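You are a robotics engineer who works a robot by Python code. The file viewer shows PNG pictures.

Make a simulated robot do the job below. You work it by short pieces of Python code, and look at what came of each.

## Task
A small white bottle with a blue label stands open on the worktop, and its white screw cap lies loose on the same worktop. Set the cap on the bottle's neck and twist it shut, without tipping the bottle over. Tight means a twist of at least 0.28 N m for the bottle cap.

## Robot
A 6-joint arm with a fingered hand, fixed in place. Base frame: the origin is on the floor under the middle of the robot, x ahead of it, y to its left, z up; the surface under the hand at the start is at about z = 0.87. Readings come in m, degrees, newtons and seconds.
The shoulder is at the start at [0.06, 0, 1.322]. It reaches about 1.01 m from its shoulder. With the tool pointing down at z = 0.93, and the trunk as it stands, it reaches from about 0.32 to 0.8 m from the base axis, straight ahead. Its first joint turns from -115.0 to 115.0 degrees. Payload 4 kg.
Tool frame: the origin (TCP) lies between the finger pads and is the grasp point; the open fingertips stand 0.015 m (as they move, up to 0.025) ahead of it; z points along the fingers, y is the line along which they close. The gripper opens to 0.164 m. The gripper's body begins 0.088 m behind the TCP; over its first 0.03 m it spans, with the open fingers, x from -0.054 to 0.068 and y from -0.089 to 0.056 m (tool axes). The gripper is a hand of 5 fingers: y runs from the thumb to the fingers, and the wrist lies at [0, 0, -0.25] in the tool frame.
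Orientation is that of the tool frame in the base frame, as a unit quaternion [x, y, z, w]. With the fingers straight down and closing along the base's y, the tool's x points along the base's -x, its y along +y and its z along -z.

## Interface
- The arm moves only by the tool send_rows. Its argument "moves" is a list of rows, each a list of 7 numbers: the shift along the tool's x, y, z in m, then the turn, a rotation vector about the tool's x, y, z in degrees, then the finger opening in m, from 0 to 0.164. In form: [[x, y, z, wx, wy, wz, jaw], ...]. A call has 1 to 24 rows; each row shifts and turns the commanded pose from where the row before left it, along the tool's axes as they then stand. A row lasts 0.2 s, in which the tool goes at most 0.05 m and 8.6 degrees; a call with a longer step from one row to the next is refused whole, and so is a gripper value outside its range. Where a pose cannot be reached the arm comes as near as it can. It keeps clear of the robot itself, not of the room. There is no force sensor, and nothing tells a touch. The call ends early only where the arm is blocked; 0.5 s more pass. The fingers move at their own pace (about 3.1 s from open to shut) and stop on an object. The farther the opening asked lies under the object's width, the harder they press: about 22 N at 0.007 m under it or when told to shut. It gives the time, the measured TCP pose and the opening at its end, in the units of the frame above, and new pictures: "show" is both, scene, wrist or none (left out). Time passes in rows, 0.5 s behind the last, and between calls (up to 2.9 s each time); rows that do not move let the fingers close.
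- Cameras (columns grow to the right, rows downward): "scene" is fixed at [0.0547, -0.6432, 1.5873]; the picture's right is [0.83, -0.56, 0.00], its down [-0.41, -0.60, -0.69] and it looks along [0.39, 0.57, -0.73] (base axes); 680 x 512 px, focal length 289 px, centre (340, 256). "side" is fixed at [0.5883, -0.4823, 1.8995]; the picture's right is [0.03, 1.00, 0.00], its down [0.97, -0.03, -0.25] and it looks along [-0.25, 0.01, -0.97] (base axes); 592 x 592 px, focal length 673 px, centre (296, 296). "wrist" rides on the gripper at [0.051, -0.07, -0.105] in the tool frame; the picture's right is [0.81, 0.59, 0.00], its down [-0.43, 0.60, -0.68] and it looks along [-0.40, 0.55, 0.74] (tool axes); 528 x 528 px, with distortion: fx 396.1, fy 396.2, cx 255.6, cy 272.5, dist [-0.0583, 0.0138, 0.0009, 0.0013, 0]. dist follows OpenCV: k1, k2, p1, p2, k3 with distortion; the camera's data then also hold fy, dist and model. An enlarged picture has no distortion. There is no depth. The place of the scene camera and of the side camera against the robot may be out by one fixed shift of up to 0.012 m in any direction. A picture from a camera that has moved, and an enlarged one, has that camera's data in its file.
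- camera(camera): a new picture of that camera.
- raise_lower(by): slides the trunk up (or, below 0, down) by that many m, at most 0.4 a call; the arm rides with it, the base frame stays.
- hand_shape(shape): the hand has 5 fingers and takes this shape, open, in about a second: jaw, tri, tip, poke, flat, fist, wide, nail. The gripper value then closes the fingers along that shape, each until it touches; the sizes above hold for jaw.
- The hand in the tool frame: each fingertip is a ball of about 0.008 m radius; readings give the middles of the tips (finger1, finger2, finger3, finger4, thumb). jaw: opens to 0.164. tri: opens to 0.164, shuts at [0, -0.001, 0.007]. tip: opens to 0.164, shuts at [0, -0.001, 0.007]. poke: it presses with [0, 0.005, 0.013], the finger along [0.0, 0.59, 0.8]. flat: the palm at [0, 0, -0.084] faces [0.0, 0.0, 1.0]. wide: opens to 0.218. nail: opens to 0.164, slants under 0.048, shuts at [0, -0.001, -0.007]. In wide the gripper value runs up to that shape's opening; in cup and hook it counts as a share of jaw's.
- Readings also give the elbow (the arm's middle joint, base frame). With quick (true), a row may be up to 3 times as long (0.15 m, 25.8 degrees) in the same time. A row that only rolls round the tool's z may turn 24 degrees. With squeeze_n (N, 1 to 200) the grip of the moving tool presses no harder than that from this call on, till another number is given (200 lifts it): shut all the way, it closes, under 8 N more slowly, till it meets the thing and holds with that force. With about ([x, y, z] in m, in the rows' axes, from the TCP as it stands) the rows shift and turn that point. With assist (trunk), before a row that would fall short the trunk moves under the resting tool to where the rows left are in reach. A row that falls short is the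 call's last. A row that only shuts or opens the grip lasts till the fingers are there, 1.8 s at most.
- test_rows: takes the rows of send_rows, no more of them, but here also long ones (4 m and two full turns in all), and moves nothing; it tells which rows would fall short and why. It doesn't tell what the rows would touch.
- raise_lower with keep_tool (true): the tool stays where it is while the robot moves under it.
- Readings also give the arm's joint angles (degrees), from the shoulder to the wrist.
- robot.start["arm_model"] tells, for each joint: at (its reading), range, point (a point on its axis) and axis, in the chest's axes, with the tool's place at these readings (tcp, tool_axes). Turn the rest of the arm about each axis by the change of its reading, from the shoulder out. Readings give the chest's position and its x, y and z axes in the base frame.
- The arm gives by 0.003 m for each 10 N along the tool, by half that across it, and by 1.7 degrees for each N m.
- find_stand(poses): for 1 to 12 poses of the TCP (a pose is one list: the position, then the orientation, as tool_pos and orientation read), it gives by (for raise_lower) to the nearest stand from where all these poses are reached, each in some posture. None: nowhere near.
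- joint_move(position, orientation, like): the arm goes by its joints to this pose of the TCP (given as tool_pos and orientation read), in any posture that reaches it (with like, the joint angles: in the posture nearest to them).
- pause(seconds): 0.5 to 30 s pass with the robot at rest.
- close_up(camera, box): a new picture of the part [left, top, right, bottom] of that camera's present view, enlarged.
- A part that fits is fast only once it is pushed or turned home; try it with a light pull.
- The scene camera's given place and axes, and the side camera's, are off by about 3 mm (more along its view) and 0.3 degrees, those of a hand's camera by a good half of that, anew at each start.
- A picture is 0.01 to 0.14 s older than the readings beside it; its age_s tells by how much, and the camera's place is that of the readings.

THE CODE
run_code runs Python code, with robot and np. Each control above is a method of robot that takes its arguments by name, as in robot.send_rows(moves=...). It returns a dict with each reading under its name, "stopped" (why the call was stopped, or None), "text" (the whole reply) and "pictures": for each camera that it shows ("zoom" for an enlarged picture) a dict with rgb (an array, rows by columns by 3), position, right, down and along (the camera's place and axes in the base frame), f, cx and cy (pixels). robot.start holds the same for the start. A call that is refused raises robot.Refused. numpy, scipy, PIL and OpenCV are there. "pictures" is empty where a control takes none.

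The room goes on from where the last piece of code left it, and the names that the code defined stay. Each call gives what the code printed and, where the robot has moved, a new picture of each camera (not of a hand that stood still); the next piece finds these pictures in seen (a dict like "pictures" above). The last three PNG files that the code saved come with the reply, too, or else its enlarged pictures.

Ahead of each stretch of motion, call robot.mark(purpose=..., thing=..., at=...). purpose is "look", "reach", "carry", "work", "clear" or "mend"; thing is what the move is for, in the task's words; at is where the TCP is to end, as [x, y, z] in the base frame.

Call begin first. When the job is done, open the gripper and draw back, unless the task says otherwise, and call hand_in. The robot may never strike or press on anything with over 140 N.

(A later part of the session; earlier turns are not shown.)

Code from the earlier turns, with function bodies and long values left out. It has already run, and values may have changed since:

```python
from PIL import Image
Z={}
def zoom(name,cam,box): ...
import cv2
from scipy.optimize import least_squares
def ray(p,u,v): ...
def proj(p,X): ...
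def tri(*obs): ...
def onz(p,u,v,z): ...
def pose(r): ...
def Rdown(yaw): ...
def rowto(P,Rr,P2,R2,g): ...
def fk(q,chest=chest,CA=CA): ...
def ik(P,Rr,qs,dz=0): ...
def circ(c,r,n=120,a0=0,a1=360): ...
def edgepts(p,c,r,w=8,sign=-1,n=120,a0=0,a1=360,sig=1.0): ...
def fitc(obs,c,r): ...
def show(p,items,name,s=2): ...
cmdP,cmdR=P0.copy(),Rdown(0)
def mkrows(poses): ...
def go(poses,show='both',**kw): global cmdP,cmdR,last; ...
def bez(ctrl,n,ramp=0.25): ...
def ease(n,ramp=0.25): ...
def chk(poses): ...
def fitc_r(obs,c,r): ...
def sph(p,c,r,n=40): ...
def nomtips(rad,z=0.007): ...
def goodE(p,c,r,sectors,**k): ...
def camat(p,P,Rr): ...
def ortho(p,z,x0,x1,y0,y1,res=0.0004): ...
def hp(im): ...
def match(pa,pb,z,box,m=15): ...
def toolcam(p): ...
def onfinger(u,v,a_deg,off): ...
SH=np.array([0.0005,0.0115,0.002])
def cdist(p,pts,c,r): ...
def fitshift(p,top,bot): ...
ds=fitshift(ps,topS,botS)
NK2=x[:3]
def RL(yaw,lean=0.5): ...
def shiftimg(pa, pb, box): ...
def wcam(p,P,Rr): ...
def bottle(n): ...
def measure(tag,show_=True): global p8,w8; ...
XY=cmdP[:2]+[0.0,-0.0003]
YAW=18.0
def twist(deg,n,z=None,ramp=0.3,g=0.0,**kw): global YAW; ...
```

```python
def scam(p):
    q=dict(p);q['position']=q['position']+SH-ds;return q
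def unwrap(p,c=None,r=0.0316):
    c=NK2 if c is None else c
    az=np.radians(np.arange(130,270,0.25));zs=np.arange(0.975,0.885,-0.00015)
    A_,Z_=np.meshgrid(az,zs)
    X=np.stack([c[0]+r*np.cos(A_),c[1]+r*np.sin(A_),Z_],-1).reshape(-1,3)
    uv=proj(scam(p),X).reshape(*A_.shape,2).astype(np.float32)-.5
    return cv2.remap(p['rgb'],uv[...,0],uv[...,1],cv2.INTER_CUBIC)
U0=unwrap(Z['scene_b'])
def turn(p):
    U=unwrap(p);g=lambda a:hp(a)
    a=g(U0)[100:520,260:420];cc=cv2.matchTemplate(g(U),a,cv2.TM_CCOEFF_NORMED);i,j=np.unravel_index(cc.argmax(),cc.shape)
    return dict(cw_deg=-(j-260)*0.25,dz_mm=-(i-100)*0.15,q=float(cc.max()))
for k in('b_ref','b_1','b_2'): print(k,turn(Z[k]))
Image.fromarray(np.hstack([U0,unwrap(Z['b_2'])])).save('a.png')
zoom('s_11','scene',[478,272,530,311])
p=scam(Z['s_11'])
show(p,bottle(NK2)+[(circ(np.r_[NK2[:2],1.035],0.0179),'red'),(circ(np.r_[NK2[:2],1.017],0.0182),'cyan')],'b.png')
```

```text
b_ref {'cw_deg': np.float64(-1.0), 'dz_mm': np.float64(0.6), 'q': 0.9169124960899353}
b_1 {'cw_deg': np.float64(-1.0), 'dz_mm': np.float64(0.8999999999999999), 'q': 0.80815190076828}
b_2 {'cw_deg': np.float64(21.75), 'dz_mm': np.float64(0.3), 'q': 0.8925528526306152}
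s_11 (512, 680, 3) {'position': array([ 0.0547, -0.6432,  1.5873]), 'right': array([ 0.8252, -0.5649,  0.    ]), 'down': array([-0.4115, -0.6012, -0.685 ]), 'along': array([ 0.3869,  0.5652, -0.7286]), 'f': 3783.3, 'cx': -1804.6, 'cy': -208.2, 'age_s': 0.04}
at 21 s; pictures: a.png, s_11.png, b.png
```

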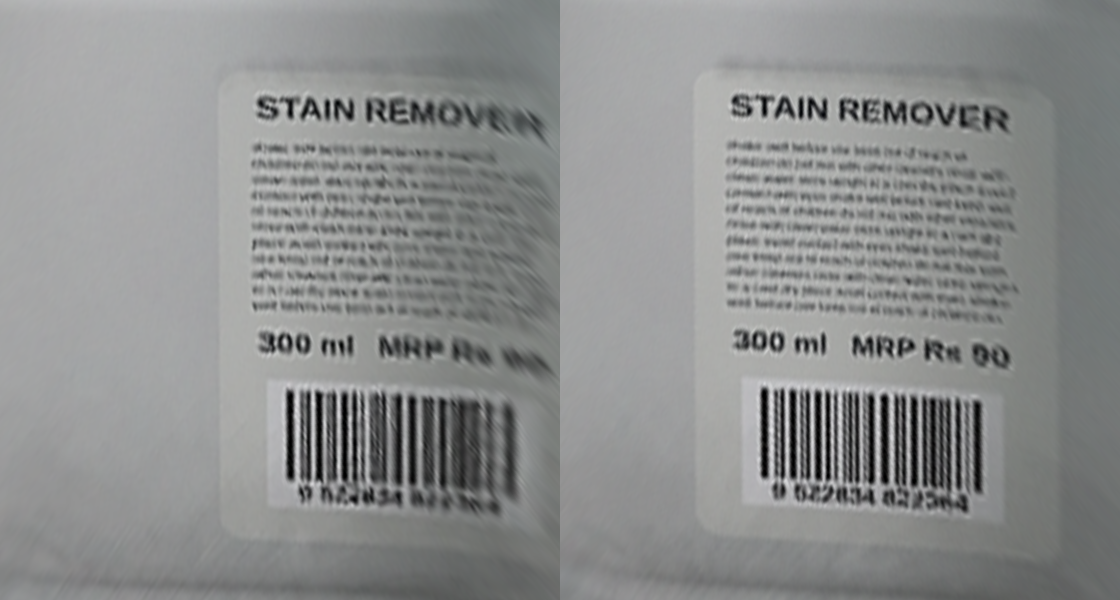

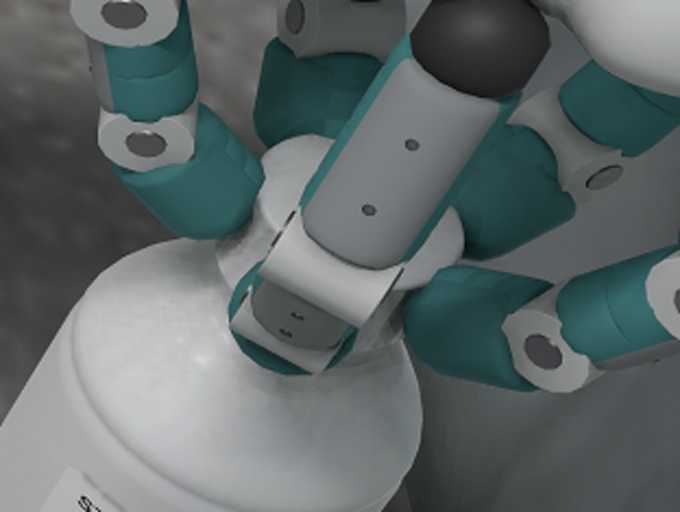

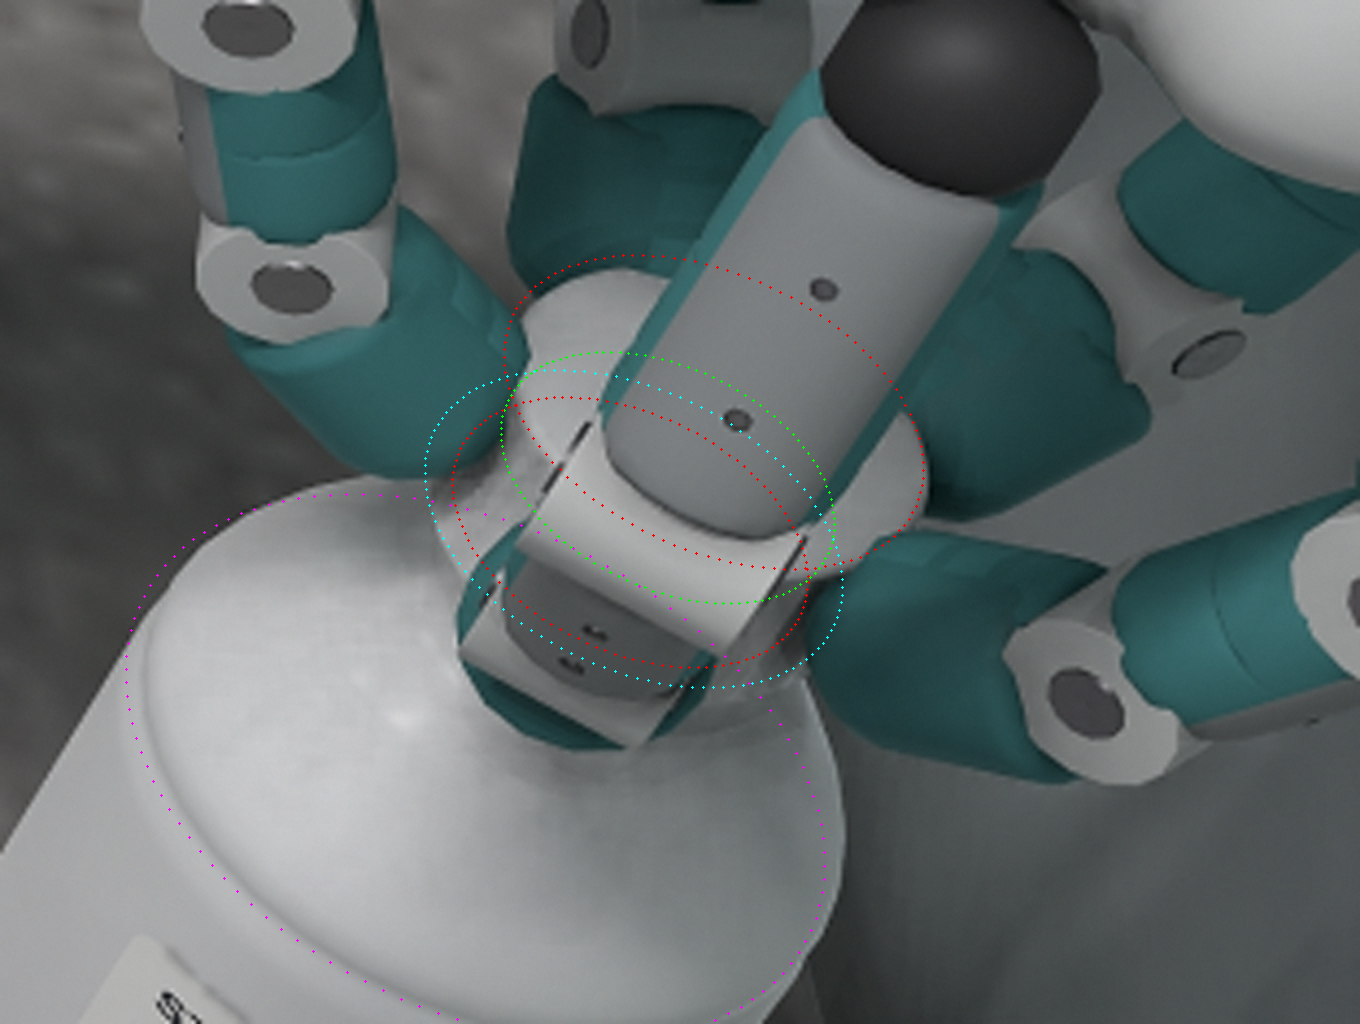

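```python
u=ease(12,0.15);print((np.diff(np.r_[0,u])*238).round(1))
P=cmdP.copy();P2=np.r_[P[:2],1.0345]
robot.mark(purpose='reach',thing='white screw cap',at=P2.tolist())
poses=[(P,cmdR,0.054)]
# rise during the first row so that the later rows are pure rolls
poses.append((P2,RL(YAW+238*u[0]),0.054))
poses+=[(P2,RL(YAW+238*s),0.054) for s in u[1:]]
r=go(poses);YAW+=238
zoom('b_3','scene',[455,275,535,335]);print(turn(Z['b_3']))
zoom('w_3','wrist',[150,110,370,330])
zoom('s_12','scene',[478,272,530,311])
```

```text
[ 9.3 21.3 22.1 22.1 22.1 22.1 22.1 22.1 22.1 22.1 21.3  9.3]
Traceback (most recent call last):
  File "code31", line 8, in <module>
    r=go(poses);YAW+=238
  File "code9", line 12, in go
    r=robot.send_rows(moves=rows,show=show,**kw)
Refused: row 2 steps farther than a row can; nothing moved
at 21 s; pictures: scene, wrist, side
```

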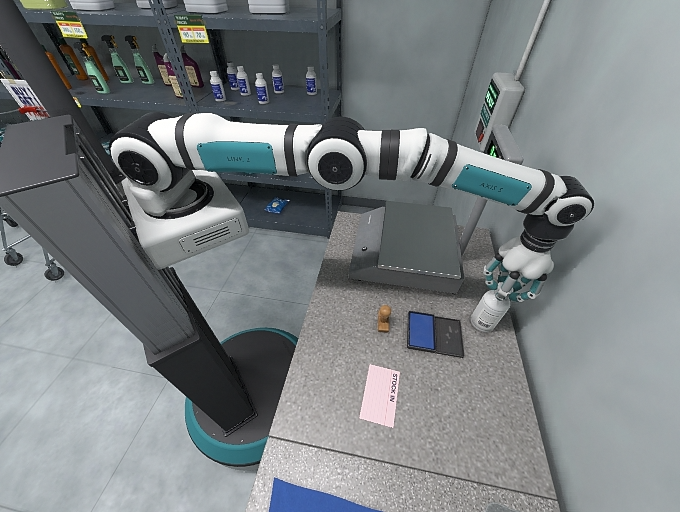

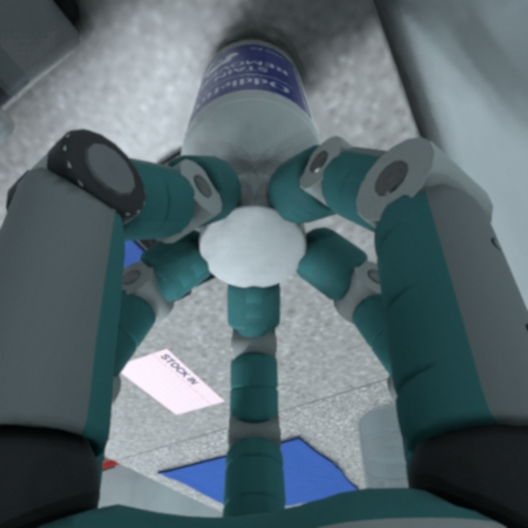

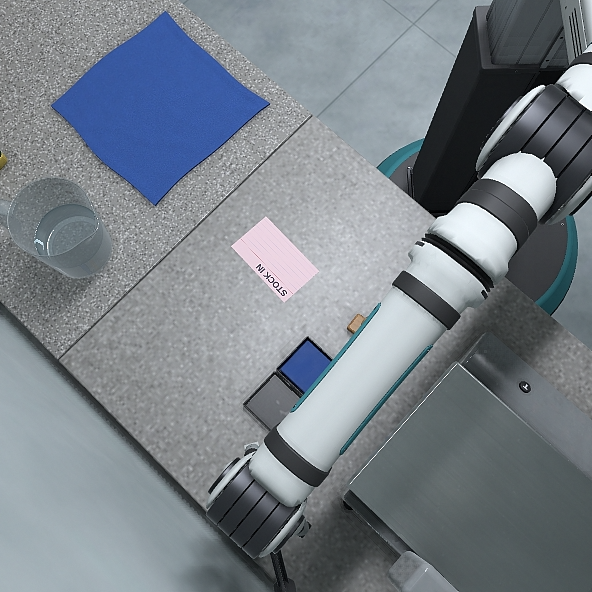

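```python
steps=np.array([8,20,22.4,22.4,22.4,22.4,22.4,22.4,22.4,22.4,21,9.8]);a=np.cumsum(steps);print(a[-1])
poses=[(P,cmdR,0.054)]+[(P2,RL(YAW+s),0.054) for s in a]
r=go(poses);YAW+=a[-1]
zoom('b_3','scene',[455,275,535,335]);print(turn(Z['b_3']))
zoom('w_3','wrist',[150,110,370,330])
zoom('s_12','scene',[478,272,530,311])
```

```text
238.00000000000003
clock: 25.0
tool_pos: [0.6223, -0.5114, 1.0344]
orientation: [-0.158, 0.988, -0.003, 0.005]
finger_gap: 0.0545
shape: jaw
fingertips: [[0.0332, -0.0117, 0.0069], [0.0206, 0.0294, 0.0071], [-0.0199, 0.0286, 0.0064], [-0.034, -0.0103, 0.0064], [0.0001, -0.0351, 0.0061]]
joint angles: [42.4, 79.4, 0.0, 24.9, 0.2, 75.0, -150.6]
elbow: [0.3218, -0.2415, 1.349]
joints allow a turn about the tool's z of: [320.0, -20.0]
trunk travel left (down, up): [-0.85, 0.14]
chest position: [0.0022, -0.0003, 1.3208]
chest axes: [[1.0, 0.0, -0.0018], [0.0, 1.0, 0.0011], [0.0018, -0.0011, 1.0]]
stopped None | meas-cmd mm [-1.6  0.  -0.1] deg [ 0.09 -0.25  0.17]
b_3 (512, 680, 3) {'position': array([ 0.0547, -0.6432,  1.5873]), 'right': array([ 0.8252, -0.5649,  0.    ]), 'down': array([-0.4115, -0.6012, -0.685 ]), 'along': array([ 0.3869,  0.5652, -0.7286]), 'f': 2459.1, 'cx': -977.5, 'cy': -160.5, 'age_s': 0.023}
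{'cw_deg': np.float64(22.0), 'dz_mm': np.float64(0.3), 'q': 0.9019263386726379}
w_3 (528, 528, 3) {'position': array([ 0.5945, -0.5935,  1.1382]), 'right': array([-0.9517,  0.3068, -0.0096]), 'down': array([0.22  , 0.7035, 0.6759]), 'along': array([ 0.2142,  0.6412, -0.737 ]), 'f': 936.6, 'cx': 253.8, 'cy': 390.8, 'age_s': 0.053}
s_12 (512, 680, 3) {'position': array([ 0.0547, -0.6432,  1.5873]), 'right': array([ 0.8252, -0.5649,  0.    ]), 'down': array([-0.4115, -0.6012, -0.685 ]), 'along': array([ 0.3869,  0.5652, -0.7286]), 'f': 3783.3, 'cx': -1804.6, 'cy': -208.2, 'age_s': 0.023}
at 25 s; pictures: scene, wrist, side, b_3.png, w_3.png, s_12.png
```

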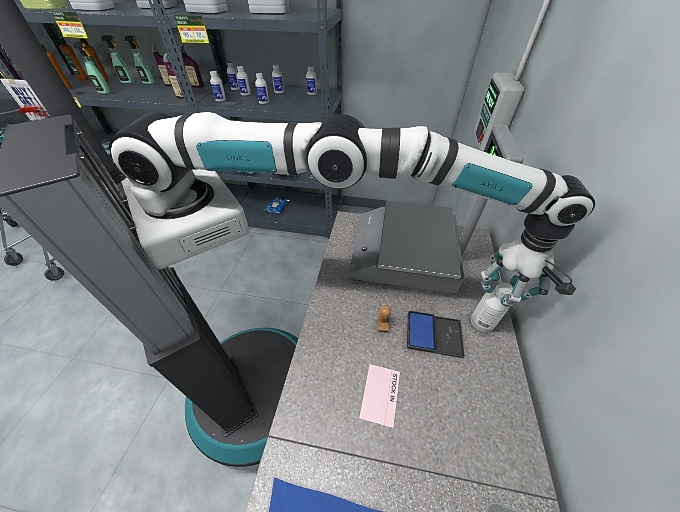

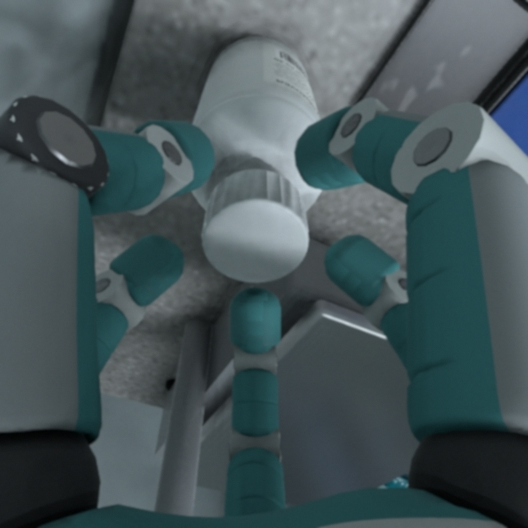

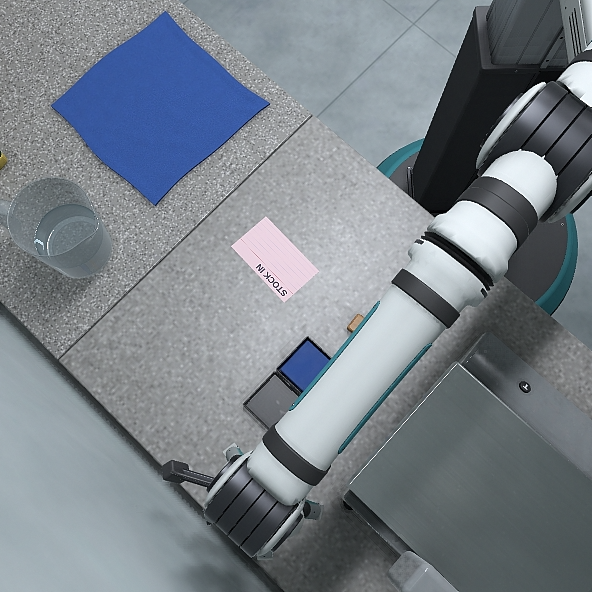

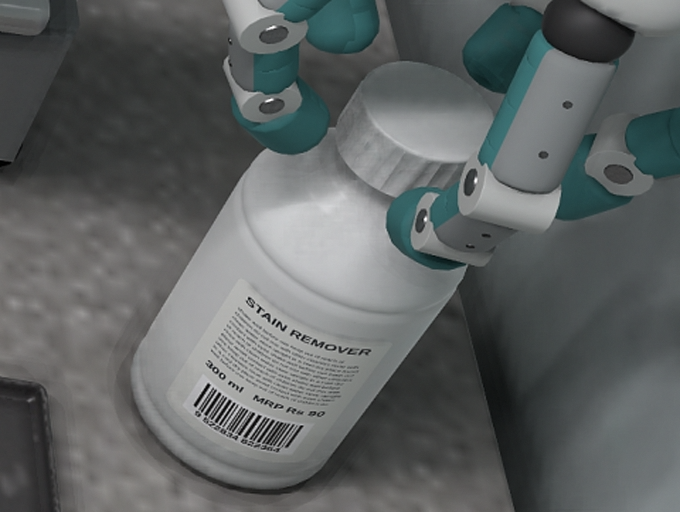

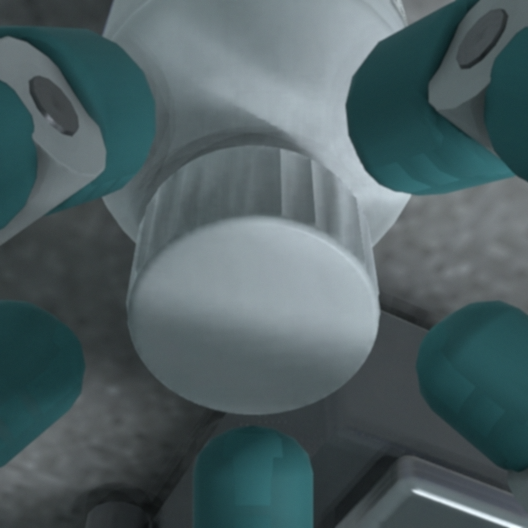

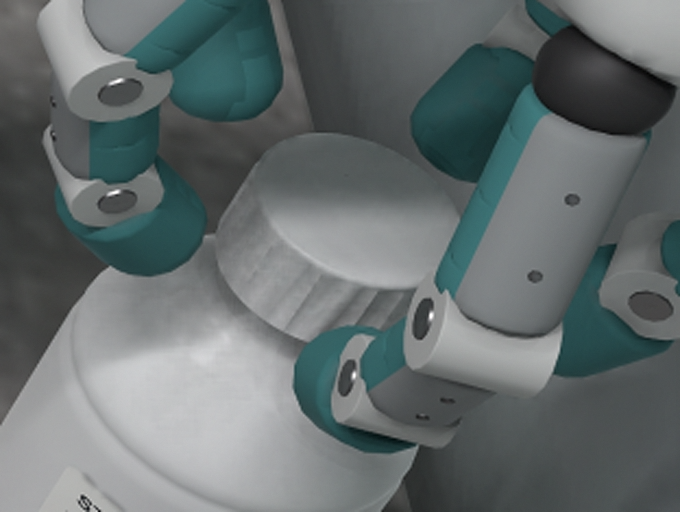

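```python
def fit_cap(pw_,ps_,z0):
    Pm,Rm=pose(last)
    w=wcam(pw_,cmdP,Rm);s=scam(ps_)
    c=onz(w,254,313,z0)
    for it in range(3):
        Ew=edgepts(w,c,0.0179,w=6,sig=1.5);c,e=fitc_r([(w,Ew)],c,0.0179)
    print('cap rel. to hand, by wrist (mm)',(c-cmdP)*1000,e)
    return w,s,c
w,s,c=fit_cap(Z['w_3'],Z['s_12'],1.035)
show(w,[(circ(c,0.0179),'red'),(circ(c-[0,0,0.018],0.0182),'cyan')],'a.png')
topS2=np.array([(256,168),(270,145),(290,135),(320,133),(350,138),(390,155),(430,185),(455,212),(260,215),(290,250),(330,275),(370,288)])
botS2=np.array([(216,235),(218,262),(235,295),(265,322),(300,341)])
def cd(p,pts,c,r):
    X=np.array([onz(p,u,v,c[2]) for u,v in pts]);return (np.hypot(*(X[:,:2]-c[:2]).T)-r)*1000
for z in (1.033,1.034,1.035):
    f=lambda x: np.r_[cd(s,topS2,np.r_[x,z],0.0179),cd(s,botS2,np.r_[x,z-0.018],0.0182)]
    o=least_squares(f,NK2[:2],x_scale=.001);print(z,(o.x-NK2[:2])*1000,abs(o.fun).mean())
cc=np.r_[NK2[:2]+[0.001,-0.0008],1.034]
show(s,[(circ(cc,0.0179),'red'),(circ(cc-[0,0,0.018],0.0182),'cyan')]+bottle(NK2+[0.001,-0.0008,0])[2:],'b.png')
```

```text
cap rel. to hand, by wrist (mm) [-0.345  -0.119   0.4806] 0.06465091315705808
1.033 [ 0.5609 -0.4261] 0.31260106681864086
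1.034 [-0.4281 -0.6694] 0.3118131768234016
1.035 [-1.4171 -0.9129] 0.31434184701826523
at 25 s; pictures: a.png, b.png
```

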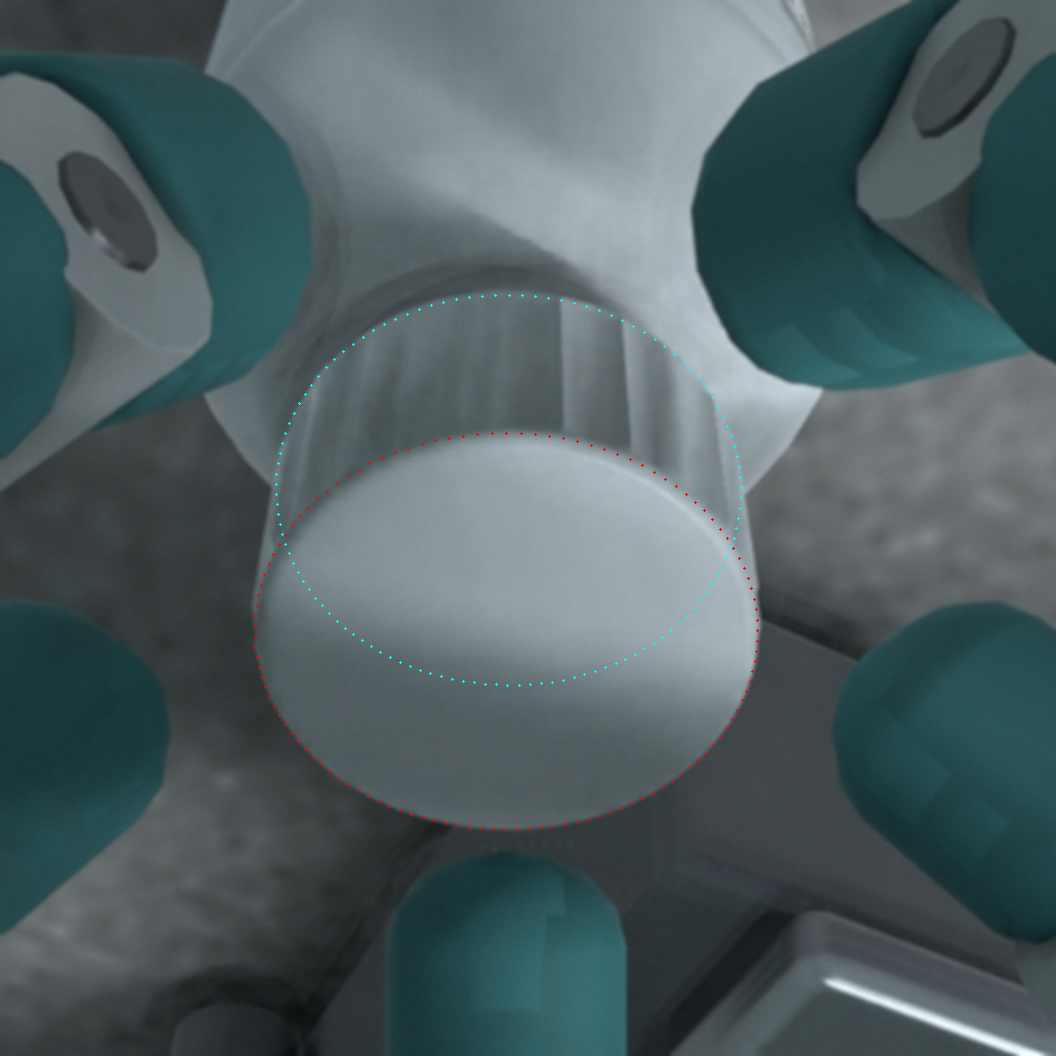

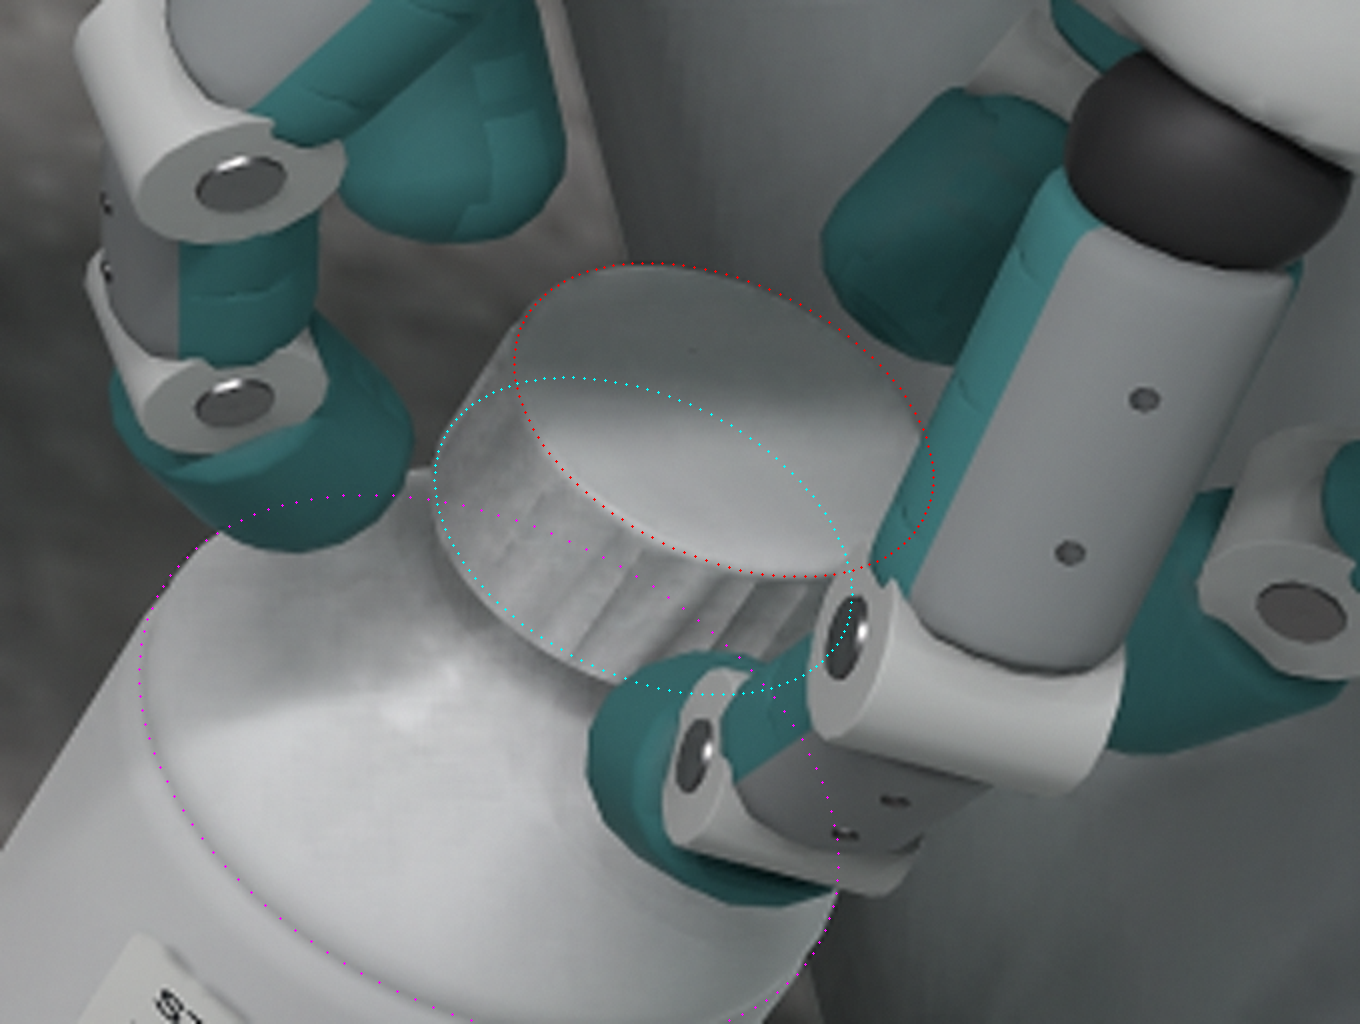

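```python
robot.mark(purpose='work',thing='white screw cap',at=[*cmdP[:2],1.027])
P=cmdP.copy()
poses=[(P,cmdR,0.0),(np.r_[P[:2],1.031],cmdR,0.0),(np.r_[P[:2],1.028],cmdR,0.0)]
u=ease(6,0.3)
poses+=[(np.r_[P[:2],1.028-0.002*s],RL(YAW-80*s),0.0) for s in u]
r=go(poses,squeeze_n=40);YAW-=80
zoom('b_4','scene',[455,275,535,335]);print(turn(Z['b_4']))
zoom('w_4','wrist',[150,110,370,330])
```

```text
clock: 28.1
tool_pos: [0.6219, -0.5123, 1.0303]
orientation: [0.515, 0.857, -0.001, 0.005]
finger_gap: 0.0296
shape: jaw
fingertips: [[0.0207, -0.007, 0.0059], [0.013, 0.0181, 0.0071], [-0.0138, 0.0188, 0.0057], [-0.0214, -0.0066, 0.0061], [-0.0002, -0.021, 0.0056]]
joint angles: [42.3, 80.6, 0.0, 23.2, 0.0, 75.4, -70.3]
elbow: [0.3214, -0.2384, 1.3435]
joints allow a turn about the tool's z of: [240.0, -100.0]
trunk travel left (down, up): [-0.85, 0.14]
chest position: [0.0015, 0.0004, 1.3208]
chest axes: [[1.0, 0.0001, -0.0012], [-0.0001, 1.0, 0.0006], [0.0012, -0.0006, 1.0]]
stopped None | meas-cmd mm [-2.  -0.9  4.3] deg [-0.06 -0.06 -0.01]
b_4 (512, 680, 3) {'position': array([ 0.0547, -0.6432,  1.5873]), 'right': array([ 0.8252, -0.5649,  0.    ]), 'down': array([-0.4115, -0.6012, -0.685 ]), 'along': array([ 0.3869,  0.5652, -0.7286]), 'f': 2459.1, 'cx': -977.5, 'cy': -160.5, 'age_s': 0.044}
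{'cw_deg': np.float64(25.25), 'dz_mm': np.float64(2.4), 'q': 0.8446269631385803}
w_4 (528, 528, 3) {'position': array([ 0.536 , -0.4982,  1.1358]), 'right': array([ 0.1403,  0.9901, -0.0057]), 'down': array([ 0.7218, -0.0983,  0.6851]), 'along': array([ 0.6778, -0.1002, -0.7284]), 'f': 936.6, 'cx': 253.8, 'cy': 390.8, 'age_s': 0.04}
at 28 s; pictures: scene, wrist, side, b_4.png, w_4.png
```

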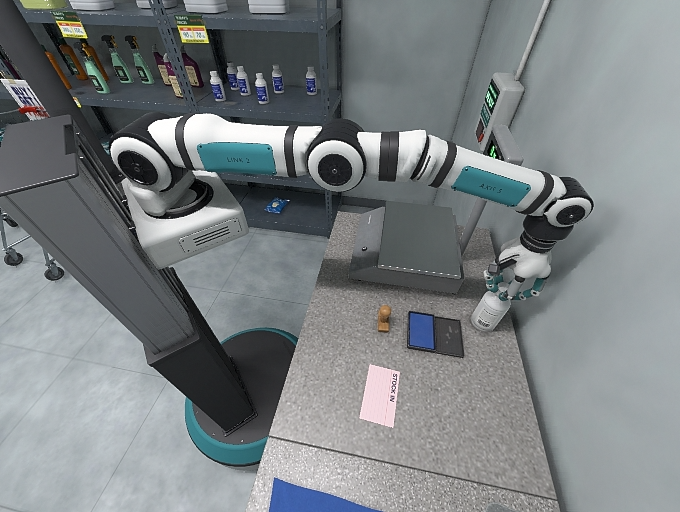

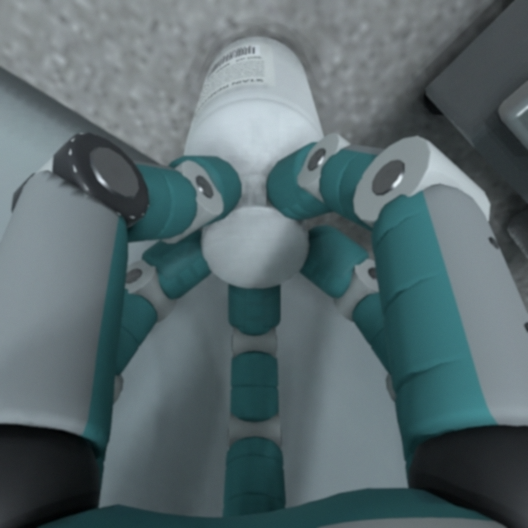

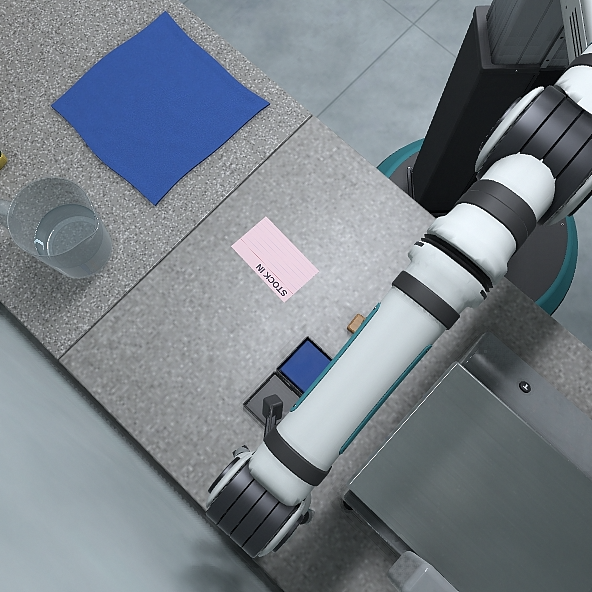

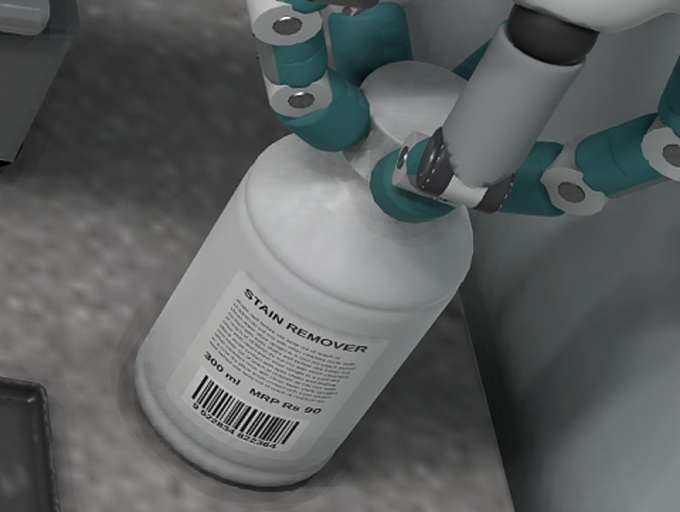

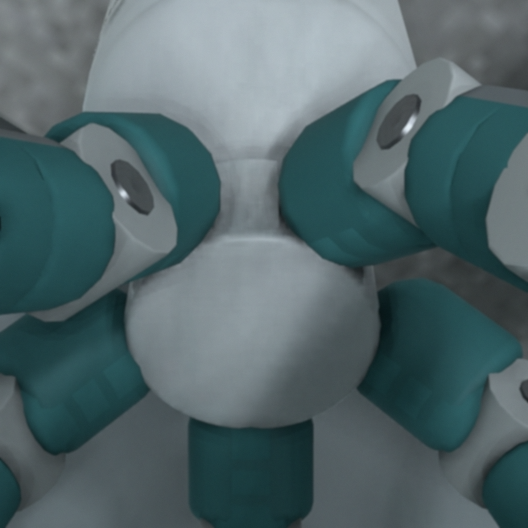

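```python
def stroke(deg,n,z0,z1,ramp=0.3,**kw):
    global YAW
    P=cmdP.copy();u=ease(n,ramp)
    poses=[]
    if z0 is not None: poses.append((np.r_[P[:2],z0],cmdR,0.0))
    else: z0=P[2]
    poses+=[(np.r_[P[:2],z0+(z1-z0)*s],RL(YAW-deg*s),0.0) for s in u]
    r=go(poses,**kw);YAW-=deg;return r
r=stroke(80,6,None,1.0225)
zoom('b_5','scene',[455,275,535,335]);print(turn(Z['b_5']))
zoom('w_5','wrist',[150,110,370,330])
```

```text
clock: 29.6
tool_pos: [0.6242, -0.5111, 1.0296]
orientation: [0.945, 0.326, 0.004, 0.004]
finger_gap: 0.0298
shape: jaw
fingertips: [[0.0207, -0.007, 0.0059], [0.013, 0.0181, 0.0071], [-0.0138, 0.0188, 0.0057], [-0.0214, -0.0066, 0.0061], [-0.0002, -0.021, 0.0056]]
joint angles: [42.3, 81.1, 0.0, 22.5, 0.2, 75.7, 9.7]
elbow: [0.3203, -0.2409, 1.3385]
joints allow a turn about the tool's z of: [160.0, -180.0]
trunk travel left (down, up): [-0.85, 0.14]
chest position: [0.0015, 0.0003, 1.3209]
chest axes: [[1.0, 0.0, -0.0012], [0.0, 1.0, 0.0006], [0.0012, -0.0006, 1.0]]
stopped None | meas-cmd mm [0.3 0.3 7.1] deg [ 0.05 -0.21  0.07]
b_5 (512, 680, 3) {'position': array([ 0.0547, -0.6432,  1.5873]), 'right': array([ 0.8252, -0.5649,  0.    ]), 'down': array([-0.4115, -0.6012, -0.685 ]), 'along': array([ 0.3869,  0.5652, -0.7286]), 'f': 2459.1, 'cx': -977.5, 'cy': -160.5, 'age_s': 0.037}
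{'cw_deg': np.float64(25.25), 'dz_mm': np.float64(2.55), 'q': 0.7077837586402893}
w_5 (528, 528, 3) {'position': array([ 0.6197, -0.4243,  1.1338]), 'right': array([0.9994, 0.0342, 0.0093]), 'down': array([ 0.0187, -0.7314,  0.6817]), 'along': array([ 0.0302, -0.6811, -0.7316]), 'f': 936.6, 'cx': 253.8, 'cy': 390.8, 'age_s': 0.034}
at 30 s; pictures: scene, wrist, side, b_5.png, w_5.png
```

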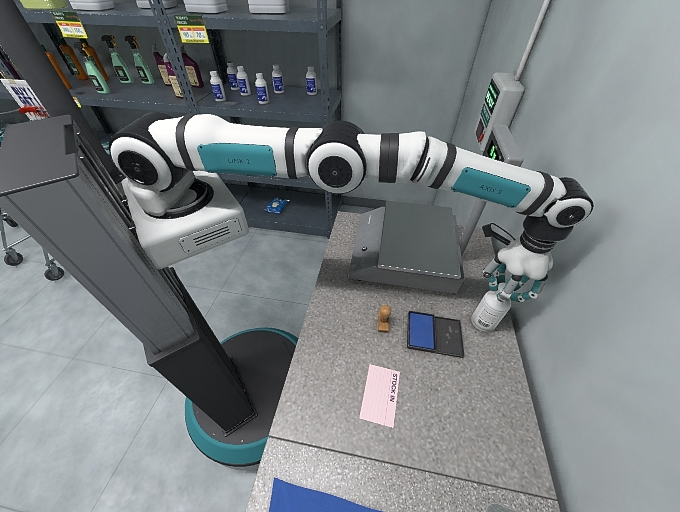

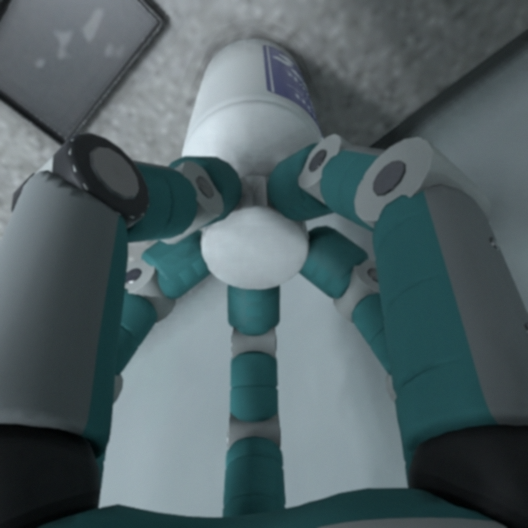

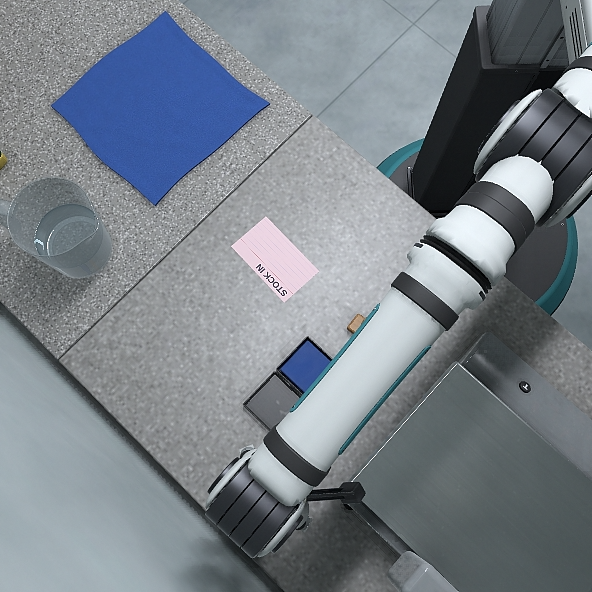

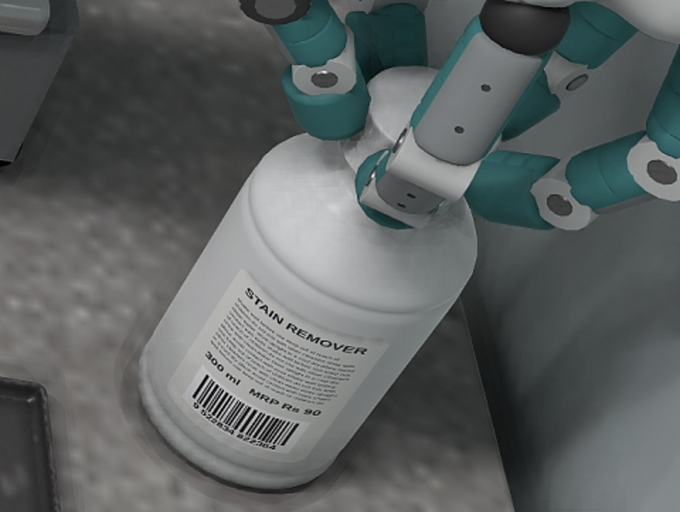

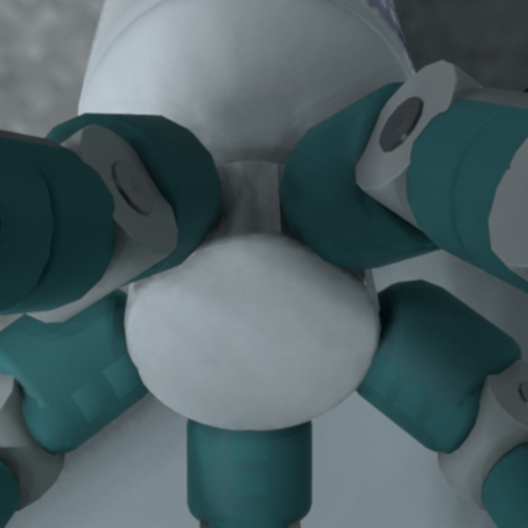

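```python
r=stroke(78,6,None,1.0215)
zoom('b_6','scene',[455,275,535,335]);print(turn(Z['b_6']))
zoom('w_6','wrist',[150,110,370,330])
```

```text
clock: 31.1
tool_pos: [0.6226, -0.5139, 1.0294]
orientation: [0.939, -0.343, 0.005, 0.003]
finger_gap: 0.0298
shape: jaw
fingertips: [[0.0207, -0.007, 0.0059], [0.013, 0.0181, 0.0071], [-0.0138, 0.0188, 0.0057], [-0.0214, -0.0066, 0.0061], [-0.0002, -0.021, 0.0056]]
joint angles: [42.3, 81.3, 0.0, 22.2, -0.1, 75.7, 87.8]
elbow: [0.3217, -0.2386, 1.3362]
joints allow a turn about the tool's z of: [80.0, -260.0]
trunk travel left (down, up): [-0.85, 0.14]
chest position: [0.0015, 0.0002, 1.3208]
chest axes: [[1.0, -0.0001, -0.0012], [0.0001, 1.0, 0.0007], [0.0012, -0.0007, 1.0]]
stopped None | meas-cmd mm [-1.3 -2.5  7.9] deg [-0.18 -0.05 -0.13]
b_6 (512, 680, 3) {'position': array([ 0.0547, -0.6432,  1.5873]), 'right': array([ 0.8252, -0.5649,  0.    ]), 'down': array([-0.4115, -0.6012, -0.685 ]), 'along': array([ 0.3869,  0.5652, -0.7286]), 'f': 2459.1, 'cx': -977.5, 'cy': -160.5, 'age_s': 0.031}
{'cw_deg': np.float64(28.75), 'dz_mm': np.float64(0.6), 'q': 0.6399794816970825}
w_6 (528, 528, 3) {'position': array([ 0.7063, -0.4904,  1.1342]), 'right': array([ 0.2405, -0.9706,  0.0107]), 'down': array([-0.7191, -0.1707,  0.6736]), 'along': array([-0.6521, -0.1697, -0.739 ]), 'f': 936.6, 'cx': 253.8, 'cy': 390.8, 'age_s': 0.028}
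at 31 s; pictures: scene, wrist, side, b_6.png, w_6.png
```

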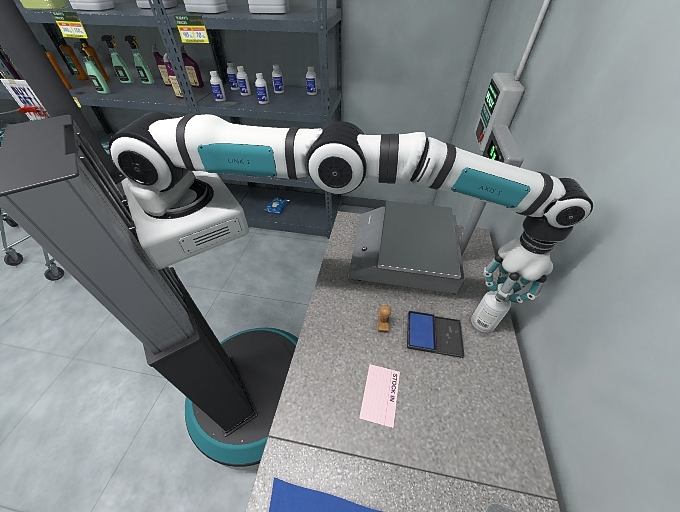

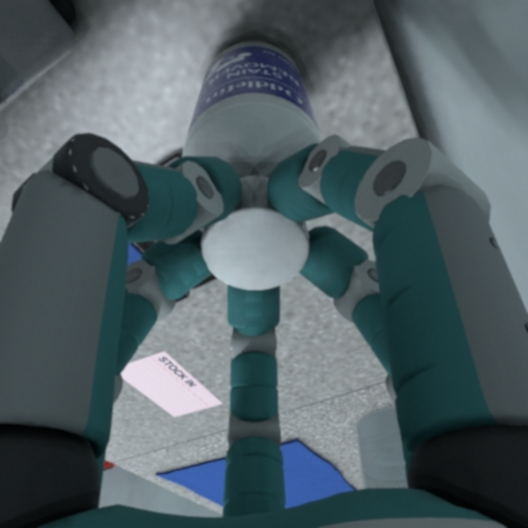

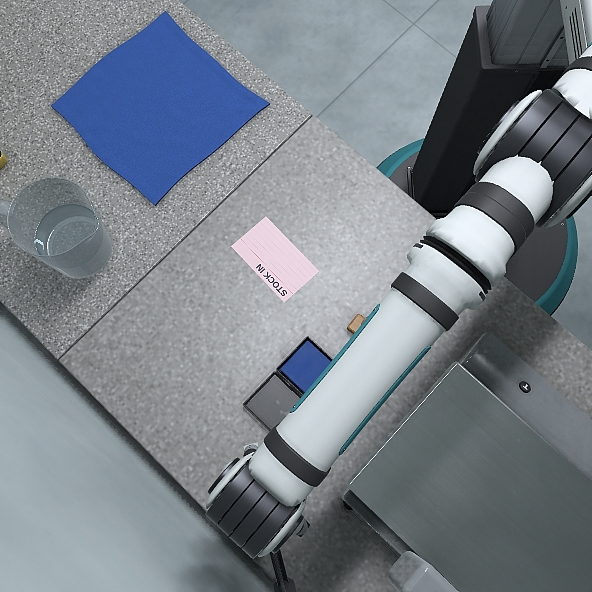

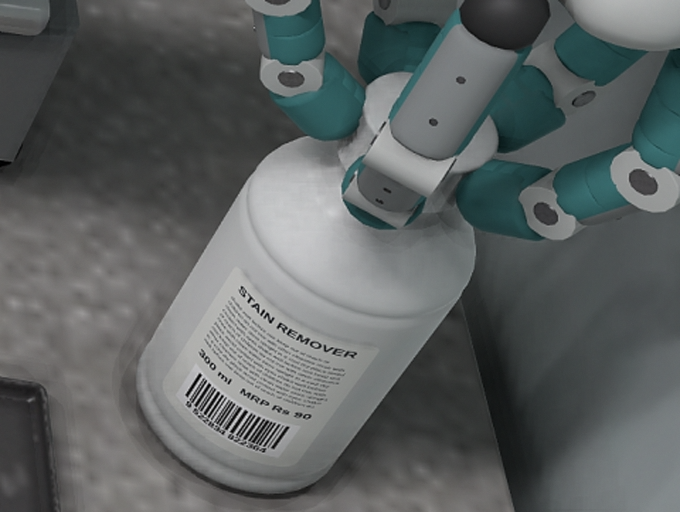

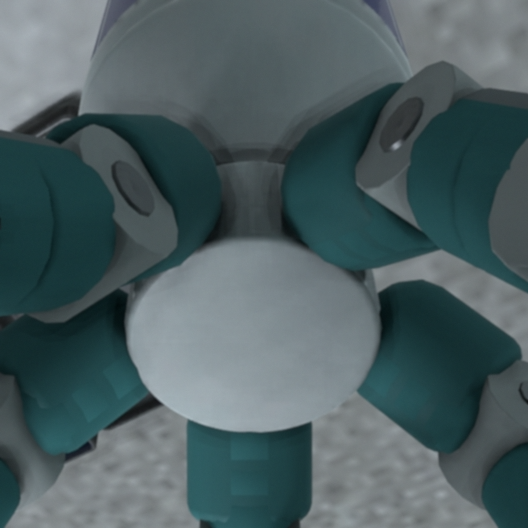

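```python
def rewind(zfree,znew,total=238,dxy=(0,0),g=0.054):
    global YAW
    P=cmdP.copy();P1_=np.r_[P[:2],zfree];P2=np.r_[P[:2]+dxy,znew]
    n=int(np.ceil((total-38)/22.5));steps=np.r_[8,20,[(total-38)/n]*n,10];a=np.cumsum(steps)
    robot.mark(purpose='reach',thing='white screw cap',at=P2.tolist())
    poses=[(P1_,cmdR,0.0),(P1_,cmdR,g)]+[(P2,RL(YAW+s),g) for s in a]
    r=go(poses);YAW+=a[-1];return r
r=rewind(1.0285,1.0325,dxy=(0.0005,-0.0008))
zoom('b_7','scene',[455,275,535,335]);print(turn(Z['b_7']))
zoom('w_7','wrist',[150,110,370,330])
zoom('s_13','scene',[478,272,530,311])
w,s,c=fit_cap(Z['w_7'],Z['s_13'],1.033)
```

```text
clock: 35.2
tool_pos: [0.6225, -0.5139, 1.0331]
orientation: [-0.158, 0.988, -0.004, 0.001]
finger_gap: 0.0541
shape: jaw
fingertips: [[0.0342, -0.011, 0.0072], [0.0212, 0.0277, 0.0068], [-0.0213, 0.0275, 0.0076], [-0.0337, -0.0101, 0.0069], [-0.0001, -0.034, 0.0069]]
joint angles: [42.3, 81.0, 0.0, 22.1, -0.2, 76.4, -150.3]
elbow: [0.3231, -0.2379, 1.3398]
joints allow a turn about the tool's z of: [320.0, -20.0]
trunk travel left (down, up): [-0.85, 0.14]
chest position: [0.0028, -0.0021, 1.3224]
chest axes: [[1.0, 0.0, -0.002], [0.0, 1.0, 0.0013], [0.002, -0.0013, 1.0]]
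stopped None | meas-cmd mm [-1.9 -1.7  0.6] deg [-0.1   0.19  0.17]
b_7 (512, 680, 3) {'position': array([ 0.0547, -0.6432,  1.5873]), 'right': array([ 0.8252, -0.5649,  0.    ]), 'down': array([-0.4115, -0.6012, -0.685 ]), 'along': array([ 0.3869,  0.5652, -0.7286]), 'f': 2459.1, 'cx': -977.5, 'cy': -160.5, 'age_s': 0.048}
{'cw_deg': np.float64(29.0), 'dz_mm': np.float64(0.3), 'q': 0.6627713441848755}
w_7 (528, 528, 3) {'position': array([ 0.5967, -0.5944,  1.1376]), 'right': array([-0.9512,  0.3087, -0.0039]), 'down': array([0.226 , 0.7049, 0.6723]), 'along': array([ 0.2102,  0.6386, -0.7403]), 'f': 936.6, 'cx': 253.8, 'cy': 390.8, 'age_s': 0.044}
s_13 (512, 680, 3) {'position': array([ 0.0547, -0.6432,  1.5873]), 'right': array([ 0.8252, -0.5649,  0.    ]), 'down': array([-0.4115, -0.6012, -0.685 ]), 'along': array([ 0.3869,  0.5652, -0.7286]), 'f': 3783.3, 'cx': -1804.6, 'cy': -208.2, 'age_s': 0.048}
cap rel. to hand, by wrist (mm) [-0.6776 -0.4396 -0.849 ] 0.07994889969044523
at 35 s; pictures: scene, wrist, side, b_7.png, w_7.png, s_13.png
```

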